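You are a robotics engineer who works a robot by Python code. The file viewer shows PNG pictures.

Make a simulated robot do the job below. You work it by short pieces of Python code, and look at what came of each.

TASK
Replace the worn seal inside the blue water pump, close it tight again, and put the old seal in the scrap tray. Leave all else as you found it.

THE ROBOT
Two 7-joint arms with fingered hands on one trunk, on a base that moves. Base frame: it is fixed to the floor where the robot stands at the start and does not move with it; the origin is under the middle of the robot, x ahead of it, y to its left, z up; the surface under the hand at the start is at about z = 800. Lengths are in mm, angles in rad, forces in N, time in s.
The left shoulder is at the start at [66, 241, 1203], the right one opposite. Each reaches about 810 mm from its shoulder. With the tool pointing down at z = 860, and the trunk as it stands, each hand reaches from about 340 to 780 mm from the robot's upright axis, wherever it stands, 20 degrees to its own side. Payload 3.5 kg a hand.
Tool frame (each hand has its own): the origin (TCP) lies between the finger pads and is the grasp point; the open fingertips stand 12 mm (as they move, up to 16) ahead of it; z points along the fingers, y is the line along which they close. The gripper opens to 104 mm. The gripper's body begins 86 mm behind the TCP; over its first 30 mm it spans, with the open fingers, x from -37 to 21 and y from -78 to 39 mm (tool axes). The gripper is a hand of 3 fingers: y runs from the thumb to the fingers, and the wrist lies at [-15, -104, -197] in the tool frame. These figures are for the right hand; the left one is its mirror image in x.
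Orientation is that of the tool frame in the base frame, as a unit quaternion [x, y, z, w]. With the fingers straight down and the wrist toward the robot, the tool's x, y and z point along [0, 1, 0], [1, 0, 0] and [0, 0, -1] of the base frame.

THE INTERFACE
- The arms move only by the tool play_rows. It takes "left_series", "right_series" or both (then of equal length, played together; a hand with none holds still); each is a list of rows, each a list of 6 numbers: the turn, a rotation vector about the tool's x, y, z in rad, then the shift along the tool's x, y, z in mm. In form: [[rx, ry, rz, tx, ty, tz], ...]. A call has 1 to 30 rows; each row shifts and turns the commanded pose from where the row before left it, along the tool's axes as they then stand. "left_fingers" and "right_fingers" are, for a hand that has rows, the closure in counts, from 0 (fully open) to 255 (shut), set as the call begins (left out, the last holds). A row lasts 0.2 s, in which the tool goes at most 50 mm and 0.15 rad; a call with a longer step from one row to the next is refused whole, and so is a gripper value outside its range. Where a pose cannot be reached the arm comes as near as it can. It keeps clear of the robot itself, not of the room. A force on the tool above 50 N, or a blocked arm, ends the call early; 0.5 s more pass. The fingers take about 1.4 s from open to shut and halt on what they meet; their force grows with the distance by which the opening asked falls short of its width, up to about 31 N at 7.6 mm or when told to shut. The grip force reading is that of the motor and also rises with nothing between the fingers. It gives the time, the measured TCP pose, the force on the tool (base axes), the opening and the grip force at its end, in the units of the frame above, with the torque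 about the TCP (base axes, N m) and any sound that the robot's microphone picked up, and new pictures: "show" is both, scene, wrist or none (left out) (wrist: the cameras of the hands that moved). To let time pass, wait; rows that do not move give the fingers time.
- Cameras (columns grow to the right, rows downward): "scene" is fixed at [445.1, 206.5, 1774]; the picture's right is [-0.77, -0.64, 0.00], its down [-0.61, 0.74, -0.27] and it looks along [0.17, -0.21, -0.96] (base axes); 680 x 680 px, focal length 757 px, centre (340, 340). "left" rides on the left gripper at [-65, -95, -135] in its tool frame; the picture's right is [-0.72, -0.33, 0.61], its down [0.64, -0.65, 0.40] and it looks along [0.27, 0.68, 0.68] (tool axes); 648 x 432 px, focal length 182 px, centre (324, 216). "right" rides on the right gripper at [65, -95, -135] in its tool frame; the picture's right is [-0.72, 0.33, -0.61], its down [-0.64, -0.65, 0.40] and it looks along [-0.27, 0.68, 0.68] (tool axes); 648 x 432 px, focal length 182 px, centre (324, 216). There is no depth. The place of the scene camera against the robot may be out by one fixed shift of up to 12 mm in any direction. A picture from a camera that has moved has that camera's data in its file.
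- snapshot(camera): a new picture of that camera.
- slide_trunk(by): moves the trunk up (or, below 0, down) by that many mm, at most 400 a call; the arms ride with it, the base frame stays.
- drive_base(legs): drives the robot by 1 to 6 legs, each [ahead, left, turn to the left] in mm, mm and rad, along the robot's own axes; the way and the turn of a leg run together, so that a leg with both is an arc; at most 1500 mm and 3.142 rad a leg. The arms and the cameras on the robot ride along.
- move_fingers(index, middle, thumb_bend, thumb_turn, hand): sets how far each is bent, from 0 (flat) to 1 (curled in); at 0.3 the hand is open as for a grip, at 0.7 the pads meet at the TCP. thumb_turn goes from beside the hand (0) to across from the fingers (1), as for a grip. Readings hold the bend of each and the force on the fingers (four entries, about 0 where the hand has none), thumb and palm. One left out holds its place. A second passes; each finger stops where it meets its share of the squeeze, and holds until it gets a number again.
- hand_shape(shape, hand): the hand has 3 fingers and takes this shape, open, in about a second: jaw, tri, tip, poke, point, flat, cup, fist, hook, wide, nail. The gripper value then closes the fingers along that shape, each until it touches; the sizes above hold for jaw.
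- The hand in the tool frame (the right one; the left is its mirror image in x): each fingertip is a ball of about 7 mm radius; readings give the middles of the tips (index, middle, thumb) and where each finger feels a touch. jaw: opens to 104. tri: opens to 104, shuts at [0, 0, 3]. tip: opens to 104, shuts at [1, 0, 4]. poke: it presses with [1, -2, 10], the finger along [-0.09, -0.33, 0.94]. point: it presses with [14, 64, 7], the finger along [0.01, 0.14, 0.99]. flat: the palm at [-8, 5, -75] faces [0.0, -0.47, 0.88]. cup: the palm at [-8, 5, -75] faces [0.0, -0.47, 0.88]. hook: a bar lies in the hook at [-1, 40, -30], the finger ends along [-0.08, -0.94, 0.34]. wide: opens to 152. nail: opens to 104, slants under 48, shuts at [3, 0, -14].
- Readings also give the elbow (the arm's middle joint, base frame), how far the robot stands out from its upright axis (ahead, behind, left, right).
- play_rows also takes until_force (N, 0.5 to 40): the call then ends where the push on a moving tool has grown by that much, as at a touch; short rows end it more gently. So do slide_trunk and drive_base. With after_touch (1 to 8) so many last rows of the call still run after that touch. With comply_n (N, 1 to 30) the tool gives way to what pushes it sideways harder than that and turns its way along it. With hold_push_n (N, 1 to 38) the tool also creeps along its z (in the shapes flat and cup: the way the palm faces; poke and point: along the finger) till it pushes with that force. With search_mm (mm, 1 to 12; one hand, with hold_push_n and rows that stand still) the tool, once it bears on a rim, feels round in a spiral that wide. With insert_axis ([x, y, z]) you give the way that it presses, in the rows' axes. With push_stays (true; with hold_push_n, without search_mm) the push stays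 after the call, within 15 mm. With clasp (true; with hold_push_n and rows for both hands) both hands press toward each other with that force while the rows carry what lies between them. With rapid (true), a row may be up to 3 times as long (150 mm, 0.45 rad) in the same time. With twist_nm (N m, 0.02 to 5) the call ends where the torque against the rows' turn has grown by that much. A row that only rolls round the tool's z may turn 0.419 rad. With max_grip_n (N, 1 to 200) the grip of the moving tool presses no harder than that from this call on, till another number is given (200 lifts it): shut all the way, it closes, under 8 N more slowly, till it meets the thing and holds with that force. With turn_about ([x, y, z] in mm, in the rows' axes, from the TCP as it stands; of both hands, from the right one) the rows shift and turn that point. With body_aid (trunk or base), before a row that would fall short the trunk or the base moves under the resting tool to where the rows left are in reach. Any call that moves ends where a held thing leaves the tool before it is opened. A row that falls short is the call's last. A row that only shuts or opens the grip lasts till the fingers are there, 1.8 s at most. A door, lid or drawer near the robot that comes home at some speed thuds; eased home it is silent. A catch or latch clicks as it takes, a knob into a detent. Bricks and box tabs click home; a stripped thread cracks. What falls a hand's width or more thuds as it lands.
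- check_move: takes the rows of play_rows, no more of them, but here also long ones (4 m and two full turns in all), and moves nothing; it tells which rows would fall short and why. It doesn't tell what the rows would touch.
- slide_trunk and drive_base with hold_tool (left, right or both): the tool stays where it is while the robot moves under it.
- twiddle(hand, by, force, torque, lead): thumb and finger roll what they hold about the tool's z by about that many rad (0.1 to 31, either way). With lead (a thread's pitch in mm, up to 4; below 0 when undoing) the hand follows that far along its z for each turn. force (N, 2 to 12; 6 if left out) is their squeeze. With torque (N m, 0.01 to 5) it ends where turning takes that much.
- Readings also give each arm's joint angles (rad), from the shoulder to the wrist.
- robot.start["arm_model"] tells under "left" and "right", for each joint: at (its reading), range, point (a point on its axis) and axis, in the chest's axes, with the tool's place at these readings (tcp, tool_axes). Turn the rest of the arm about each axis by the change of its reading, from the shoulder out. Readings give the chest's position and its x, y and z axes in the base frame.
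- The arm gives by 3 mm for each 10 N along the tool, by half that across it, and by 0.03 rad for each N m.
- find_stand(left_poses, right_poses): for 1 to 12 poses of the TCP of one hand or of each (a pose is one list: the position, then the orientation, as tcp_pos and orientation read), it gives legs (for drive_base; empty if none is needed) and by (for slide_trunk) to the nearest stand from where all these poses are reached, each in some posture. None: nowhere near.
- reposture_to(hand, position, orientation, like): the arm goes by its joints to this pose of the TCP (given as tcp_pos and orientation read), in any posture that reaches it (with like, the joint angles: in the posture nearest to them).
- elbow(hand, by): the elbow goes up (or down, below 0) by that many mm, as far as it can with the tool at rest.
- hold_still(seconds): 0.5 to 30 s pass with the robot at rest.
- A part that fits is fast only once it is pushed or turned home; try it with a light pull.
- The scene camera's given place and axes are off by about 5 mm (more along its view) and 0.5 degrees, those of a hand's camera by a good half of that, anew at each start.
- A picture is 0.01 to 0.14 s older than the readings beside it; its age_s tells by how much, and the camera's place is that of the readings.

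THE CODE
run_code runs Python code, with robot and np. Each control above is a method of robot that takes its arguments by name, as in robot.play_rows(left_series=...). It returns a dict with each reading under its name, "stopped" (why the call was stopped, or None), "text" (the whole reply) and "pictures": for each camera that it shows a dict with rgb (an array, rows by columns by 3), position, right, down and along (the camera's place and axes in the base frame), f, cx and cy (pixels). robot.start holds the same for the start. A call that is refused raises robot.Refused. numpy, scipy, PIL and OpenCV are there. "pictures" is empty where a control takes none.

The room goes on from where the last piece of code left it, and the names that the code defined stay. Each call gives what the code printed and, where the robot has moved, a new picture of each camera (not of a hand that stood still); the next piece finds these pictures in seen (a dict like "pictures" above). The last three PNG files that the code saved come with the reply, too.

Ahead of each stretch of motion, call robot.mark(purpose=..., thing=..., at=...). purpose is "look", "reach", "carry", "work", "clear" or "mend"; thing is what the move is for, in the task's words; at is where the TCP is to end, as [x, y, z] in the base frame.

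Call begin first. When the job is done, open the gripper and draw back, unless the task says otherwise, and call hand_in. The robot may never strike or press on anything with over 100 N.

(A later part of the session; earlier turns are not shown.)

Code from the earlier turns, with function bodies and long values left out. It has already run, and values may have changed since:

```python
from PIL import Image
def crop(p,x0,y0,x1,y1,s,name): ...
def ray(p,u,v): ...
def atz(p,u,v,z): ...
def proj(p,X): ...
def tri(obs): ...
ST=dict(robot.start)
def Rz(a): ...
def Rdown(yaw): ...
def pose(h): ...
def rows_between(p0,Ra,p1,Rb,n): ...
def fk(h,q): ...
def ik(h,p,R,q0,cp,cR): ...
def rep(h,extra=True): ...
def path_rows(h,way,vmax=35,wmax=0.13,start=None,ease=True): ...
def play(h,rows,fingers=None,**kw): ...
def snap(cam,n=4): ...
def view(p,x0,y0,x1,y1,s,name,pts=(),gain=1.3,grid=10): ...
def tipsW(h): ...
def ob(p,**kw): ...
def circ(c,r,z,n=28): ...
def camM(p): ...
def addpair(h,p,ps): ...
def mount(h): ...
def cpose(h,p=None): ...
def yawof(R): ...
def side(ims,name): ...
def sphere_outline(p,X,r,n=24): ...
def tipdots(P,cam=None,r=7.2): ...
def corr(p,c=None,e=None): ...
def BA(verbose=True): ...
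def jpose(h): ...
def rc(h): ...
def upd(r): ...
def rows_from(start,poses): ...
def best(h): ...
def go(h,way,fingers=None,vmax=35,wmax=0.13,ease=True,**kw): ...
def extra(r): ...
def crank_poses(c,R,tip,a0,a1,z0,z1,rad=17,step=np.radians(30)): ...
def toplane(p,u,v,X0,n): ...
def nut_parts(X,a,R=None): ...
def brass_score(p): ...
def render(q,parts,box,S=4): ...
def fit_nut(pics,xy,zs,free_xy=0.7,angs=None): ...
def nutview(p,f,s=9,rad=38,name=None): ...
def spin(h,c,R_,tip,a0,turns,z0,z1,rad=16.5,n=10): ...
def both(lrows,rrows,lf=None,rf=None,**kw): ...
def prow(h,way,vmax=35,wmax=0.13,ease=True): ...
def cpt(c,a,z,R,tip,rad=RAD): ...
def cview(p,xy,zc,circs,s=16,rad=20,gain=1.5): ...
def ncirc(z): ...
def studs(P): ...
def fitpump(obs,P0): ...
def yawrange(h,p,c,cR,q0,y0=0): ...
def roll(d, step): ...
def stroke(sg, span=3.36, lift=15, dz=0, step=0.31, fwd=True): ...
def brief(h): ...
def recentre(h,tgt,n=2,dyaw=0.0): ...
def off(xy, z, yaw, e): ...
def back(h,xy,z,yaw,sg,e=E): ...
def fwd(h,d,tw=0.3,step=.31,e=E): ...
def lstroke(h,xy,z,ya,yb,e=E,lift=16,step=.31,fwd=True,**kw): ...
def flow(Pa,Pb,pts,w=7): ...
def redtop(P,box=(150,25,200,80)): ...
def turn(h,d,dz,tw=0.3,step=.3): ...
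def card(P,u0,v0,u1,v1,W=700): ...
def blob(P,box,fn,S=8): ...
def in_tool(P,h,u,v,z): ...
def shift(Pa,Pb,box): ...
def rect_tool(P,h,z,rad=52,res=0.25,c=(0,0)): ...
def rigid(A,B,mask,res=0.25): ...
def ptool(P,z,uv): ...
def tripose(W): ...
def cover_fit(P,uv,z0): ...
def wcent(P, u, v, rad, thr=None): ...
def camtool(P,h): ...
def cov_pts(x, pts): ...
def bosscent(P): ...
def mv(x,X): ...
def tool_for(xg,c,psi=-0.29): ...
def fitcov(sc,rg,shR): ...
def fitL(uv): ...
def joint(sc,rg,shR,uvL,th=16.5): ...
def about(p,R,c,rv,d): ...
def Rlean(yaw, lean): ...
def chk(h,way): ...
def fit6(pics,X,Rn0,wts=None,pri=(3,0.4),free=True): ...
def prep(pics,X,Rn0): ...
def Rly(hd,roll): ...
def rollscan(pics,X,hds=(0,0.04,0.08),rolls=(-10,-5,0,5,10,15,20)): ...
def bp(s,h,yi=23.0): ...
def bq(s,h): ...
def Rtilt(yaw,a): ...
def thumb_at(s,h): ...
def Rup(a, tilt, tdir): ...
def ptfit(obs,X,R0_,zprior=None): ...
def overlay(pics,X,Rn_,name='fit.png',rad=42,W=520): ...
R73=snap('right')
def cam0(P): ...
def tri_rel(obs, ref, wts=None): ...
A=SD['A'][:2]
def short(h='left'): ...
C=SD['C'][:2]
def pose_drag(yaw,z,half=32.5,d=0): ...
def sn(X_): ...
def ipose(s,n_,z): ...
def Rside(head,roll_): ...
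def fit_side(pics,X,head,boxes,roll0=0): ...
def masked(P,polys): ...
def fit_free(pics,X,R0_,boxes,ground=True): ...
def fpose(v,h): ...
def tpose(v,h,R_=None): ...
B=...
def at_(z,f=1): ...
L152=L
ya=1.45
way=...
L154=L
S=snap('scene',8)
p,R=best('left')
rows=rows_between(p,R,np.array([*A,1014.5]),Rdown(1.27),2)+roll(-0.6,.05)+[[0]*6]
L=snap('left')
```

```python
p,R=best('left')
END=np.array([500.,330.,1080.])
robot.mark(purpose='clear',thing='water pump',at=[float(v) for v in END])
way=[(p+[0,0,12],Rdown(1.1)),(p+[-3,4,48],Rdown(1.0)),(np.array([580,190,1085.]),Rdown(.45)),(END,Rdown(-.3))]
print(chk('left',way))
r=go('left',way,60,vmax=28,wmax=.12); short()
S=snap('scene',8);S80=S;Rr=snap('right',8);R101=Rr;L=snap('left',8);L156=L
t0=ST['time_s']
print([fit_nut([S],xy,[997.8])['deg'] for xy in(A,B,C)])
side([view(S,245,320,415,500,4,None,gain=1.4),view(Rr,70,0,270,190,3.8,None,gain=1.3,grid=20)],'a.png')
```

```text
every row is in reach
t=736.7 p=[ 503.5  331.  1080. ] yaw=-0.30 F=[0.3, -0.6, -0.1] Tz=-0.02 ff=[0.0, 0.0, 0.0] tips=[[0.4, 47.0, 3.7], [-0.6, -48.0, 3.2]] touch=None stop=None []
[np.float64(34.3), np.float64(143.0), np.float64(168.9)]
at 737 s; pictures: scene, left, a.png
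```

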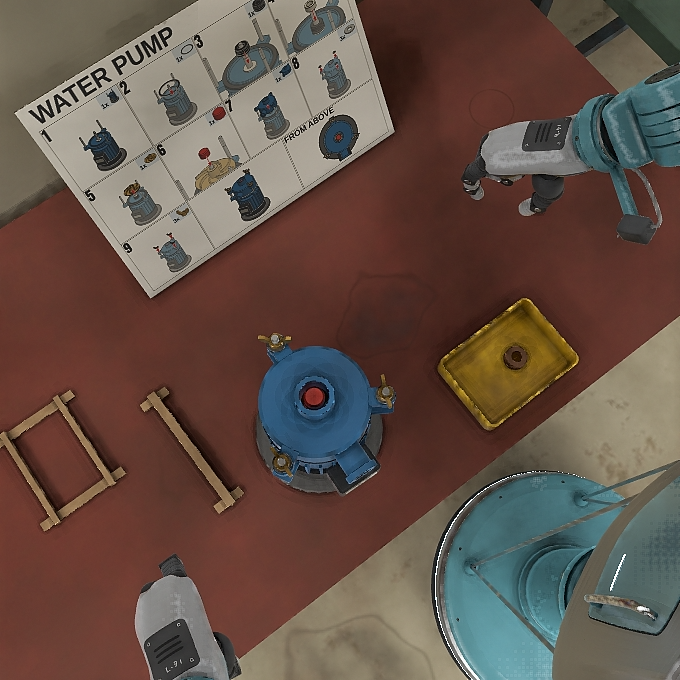

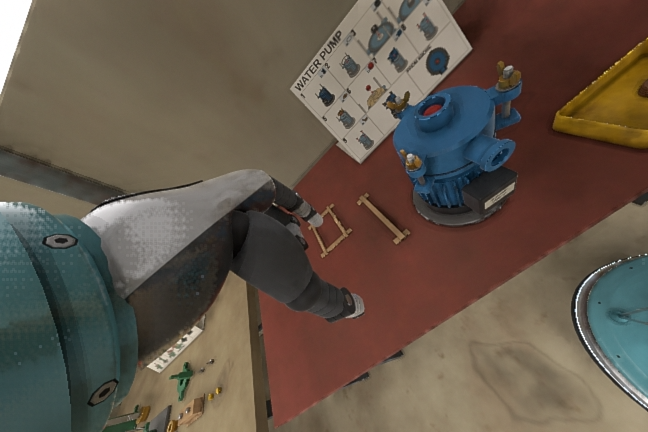

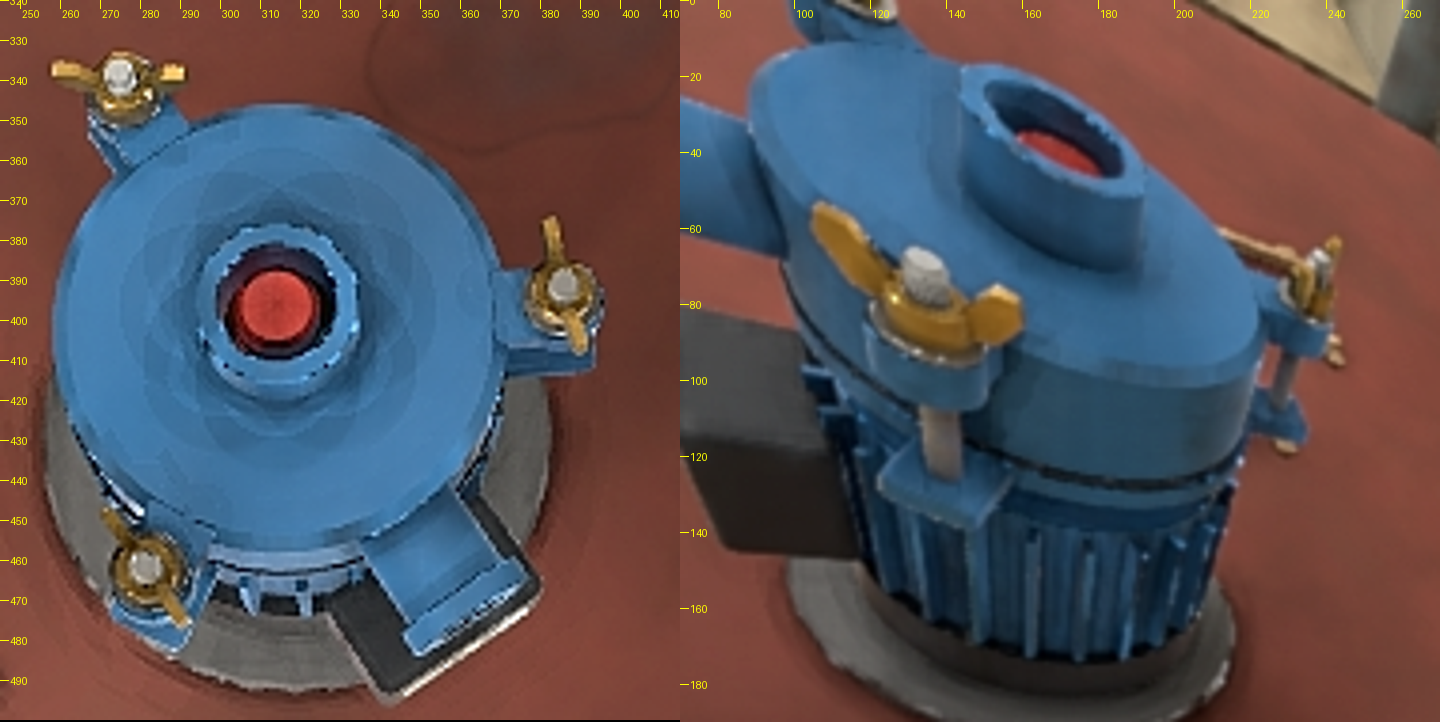

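```python
r=upd(robot.hold_still(seconds=10)); print(r['time_s'],r.get('heard'))
S=snap('scene',8);S81=S;Rr=snap('right',8);R102=Rr
print([fit_nut([S],xy,[997.8])['deg'] for xy in(A,B,C)])
for nm,b in(('A',(255,328,295,352)),('B',(372,370,400,412)),('C',(266,444,296,480))):
    d=np.abs(S80['rgb'][b[1]:b[3],b[0]:b[2]].astype(float)-S81['rgb'][b[1]:b[3],b[0]:b[2]]);print(nm,d.mean().round(2),d.max())
S0=dict(robot.start['pictures']['scene'])
side([Image.fromarray(S0['rgb']),Image.fromarray(S['rgb'])],'a.png')
side([view(S0,245,320,415,500,3.5,None,gain=1.4),view(S,245,320,415,500,3.5,None,gain=1.4)],'b.png')
side([view(R101,96,45,176,135,6,None,gain=1.4),view(R102,96,45,176,135,6,None,gain=1.4),view(R73,96,45,176,135,6,None,gain=1.4)],'c.png')
```

```text
746.7 None
[np.float64(35.4), np.float64(143.2), np.float64(168.6)]
A 0.29 2.0
B 0.33 2.0
C 0.34 6.0
at 747 s; pictures: scene, a.png, b.png, c.png
```

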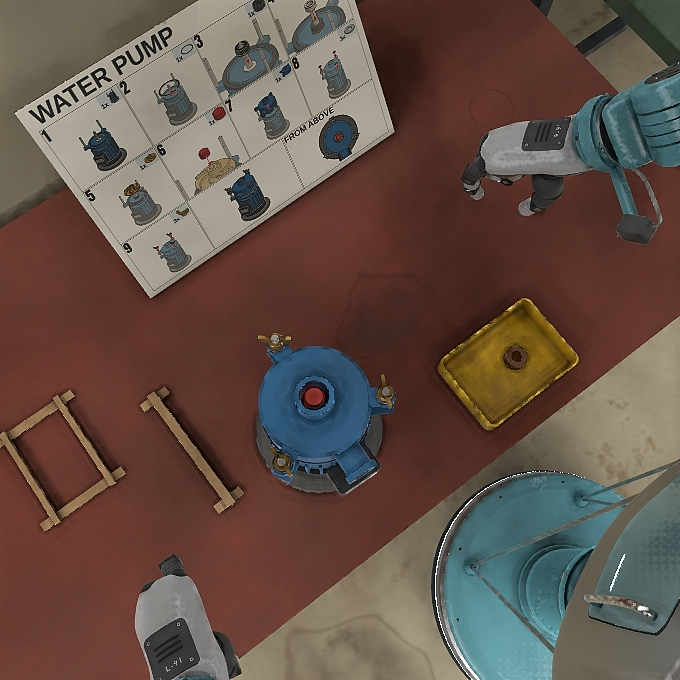

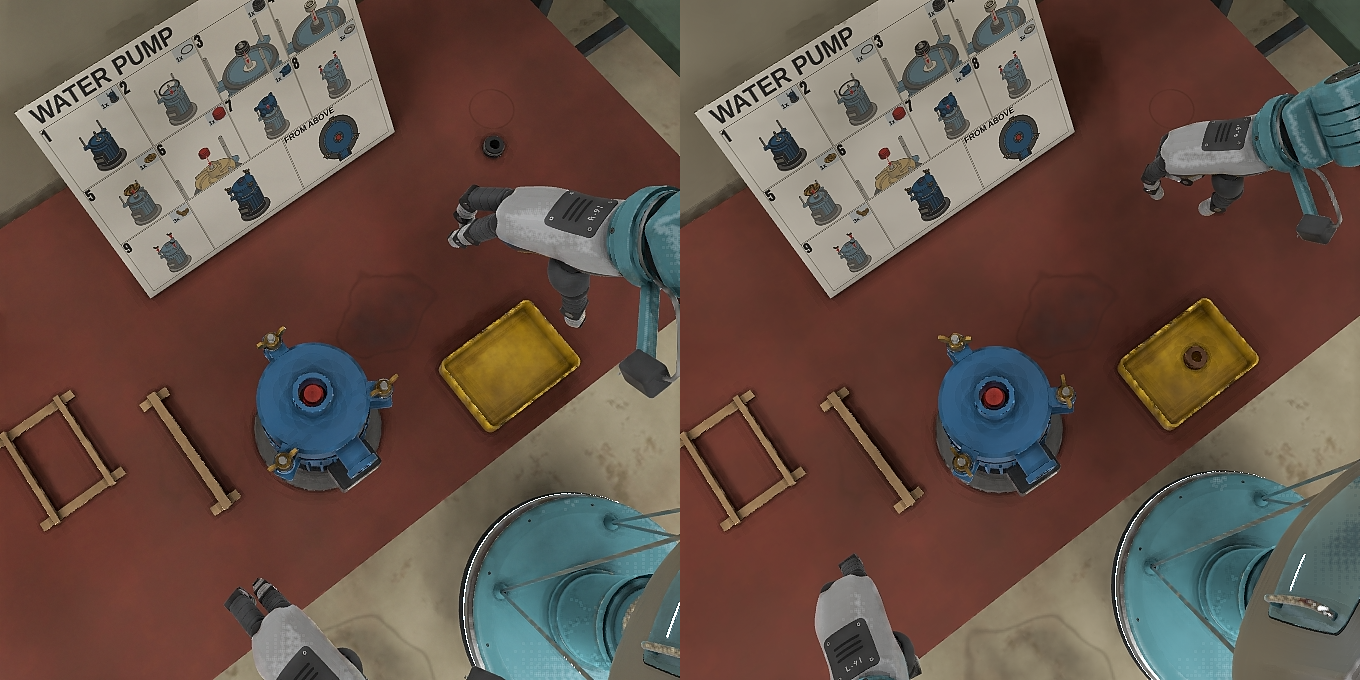

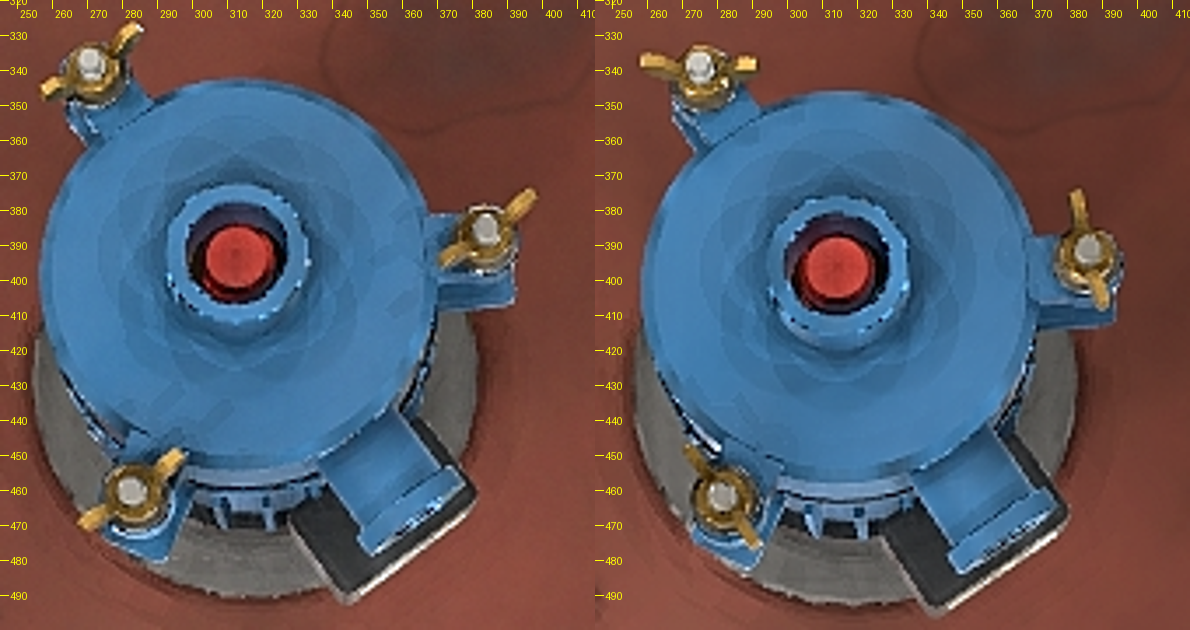

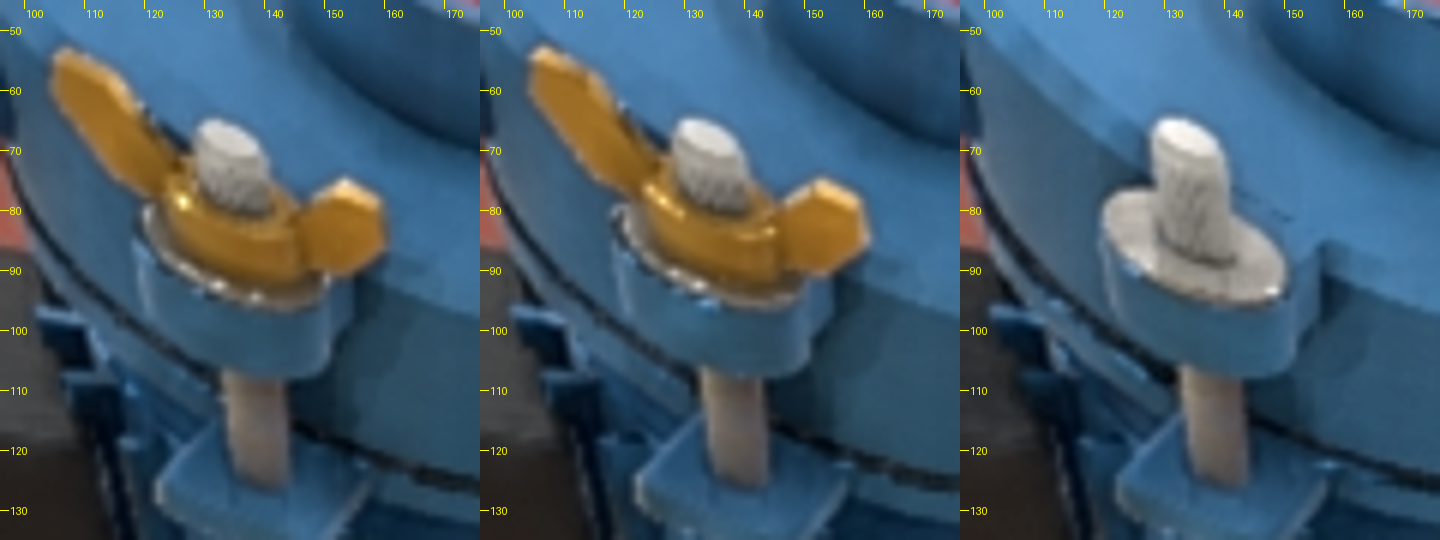

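Request:
hand_in()

```text
Handed in.
```

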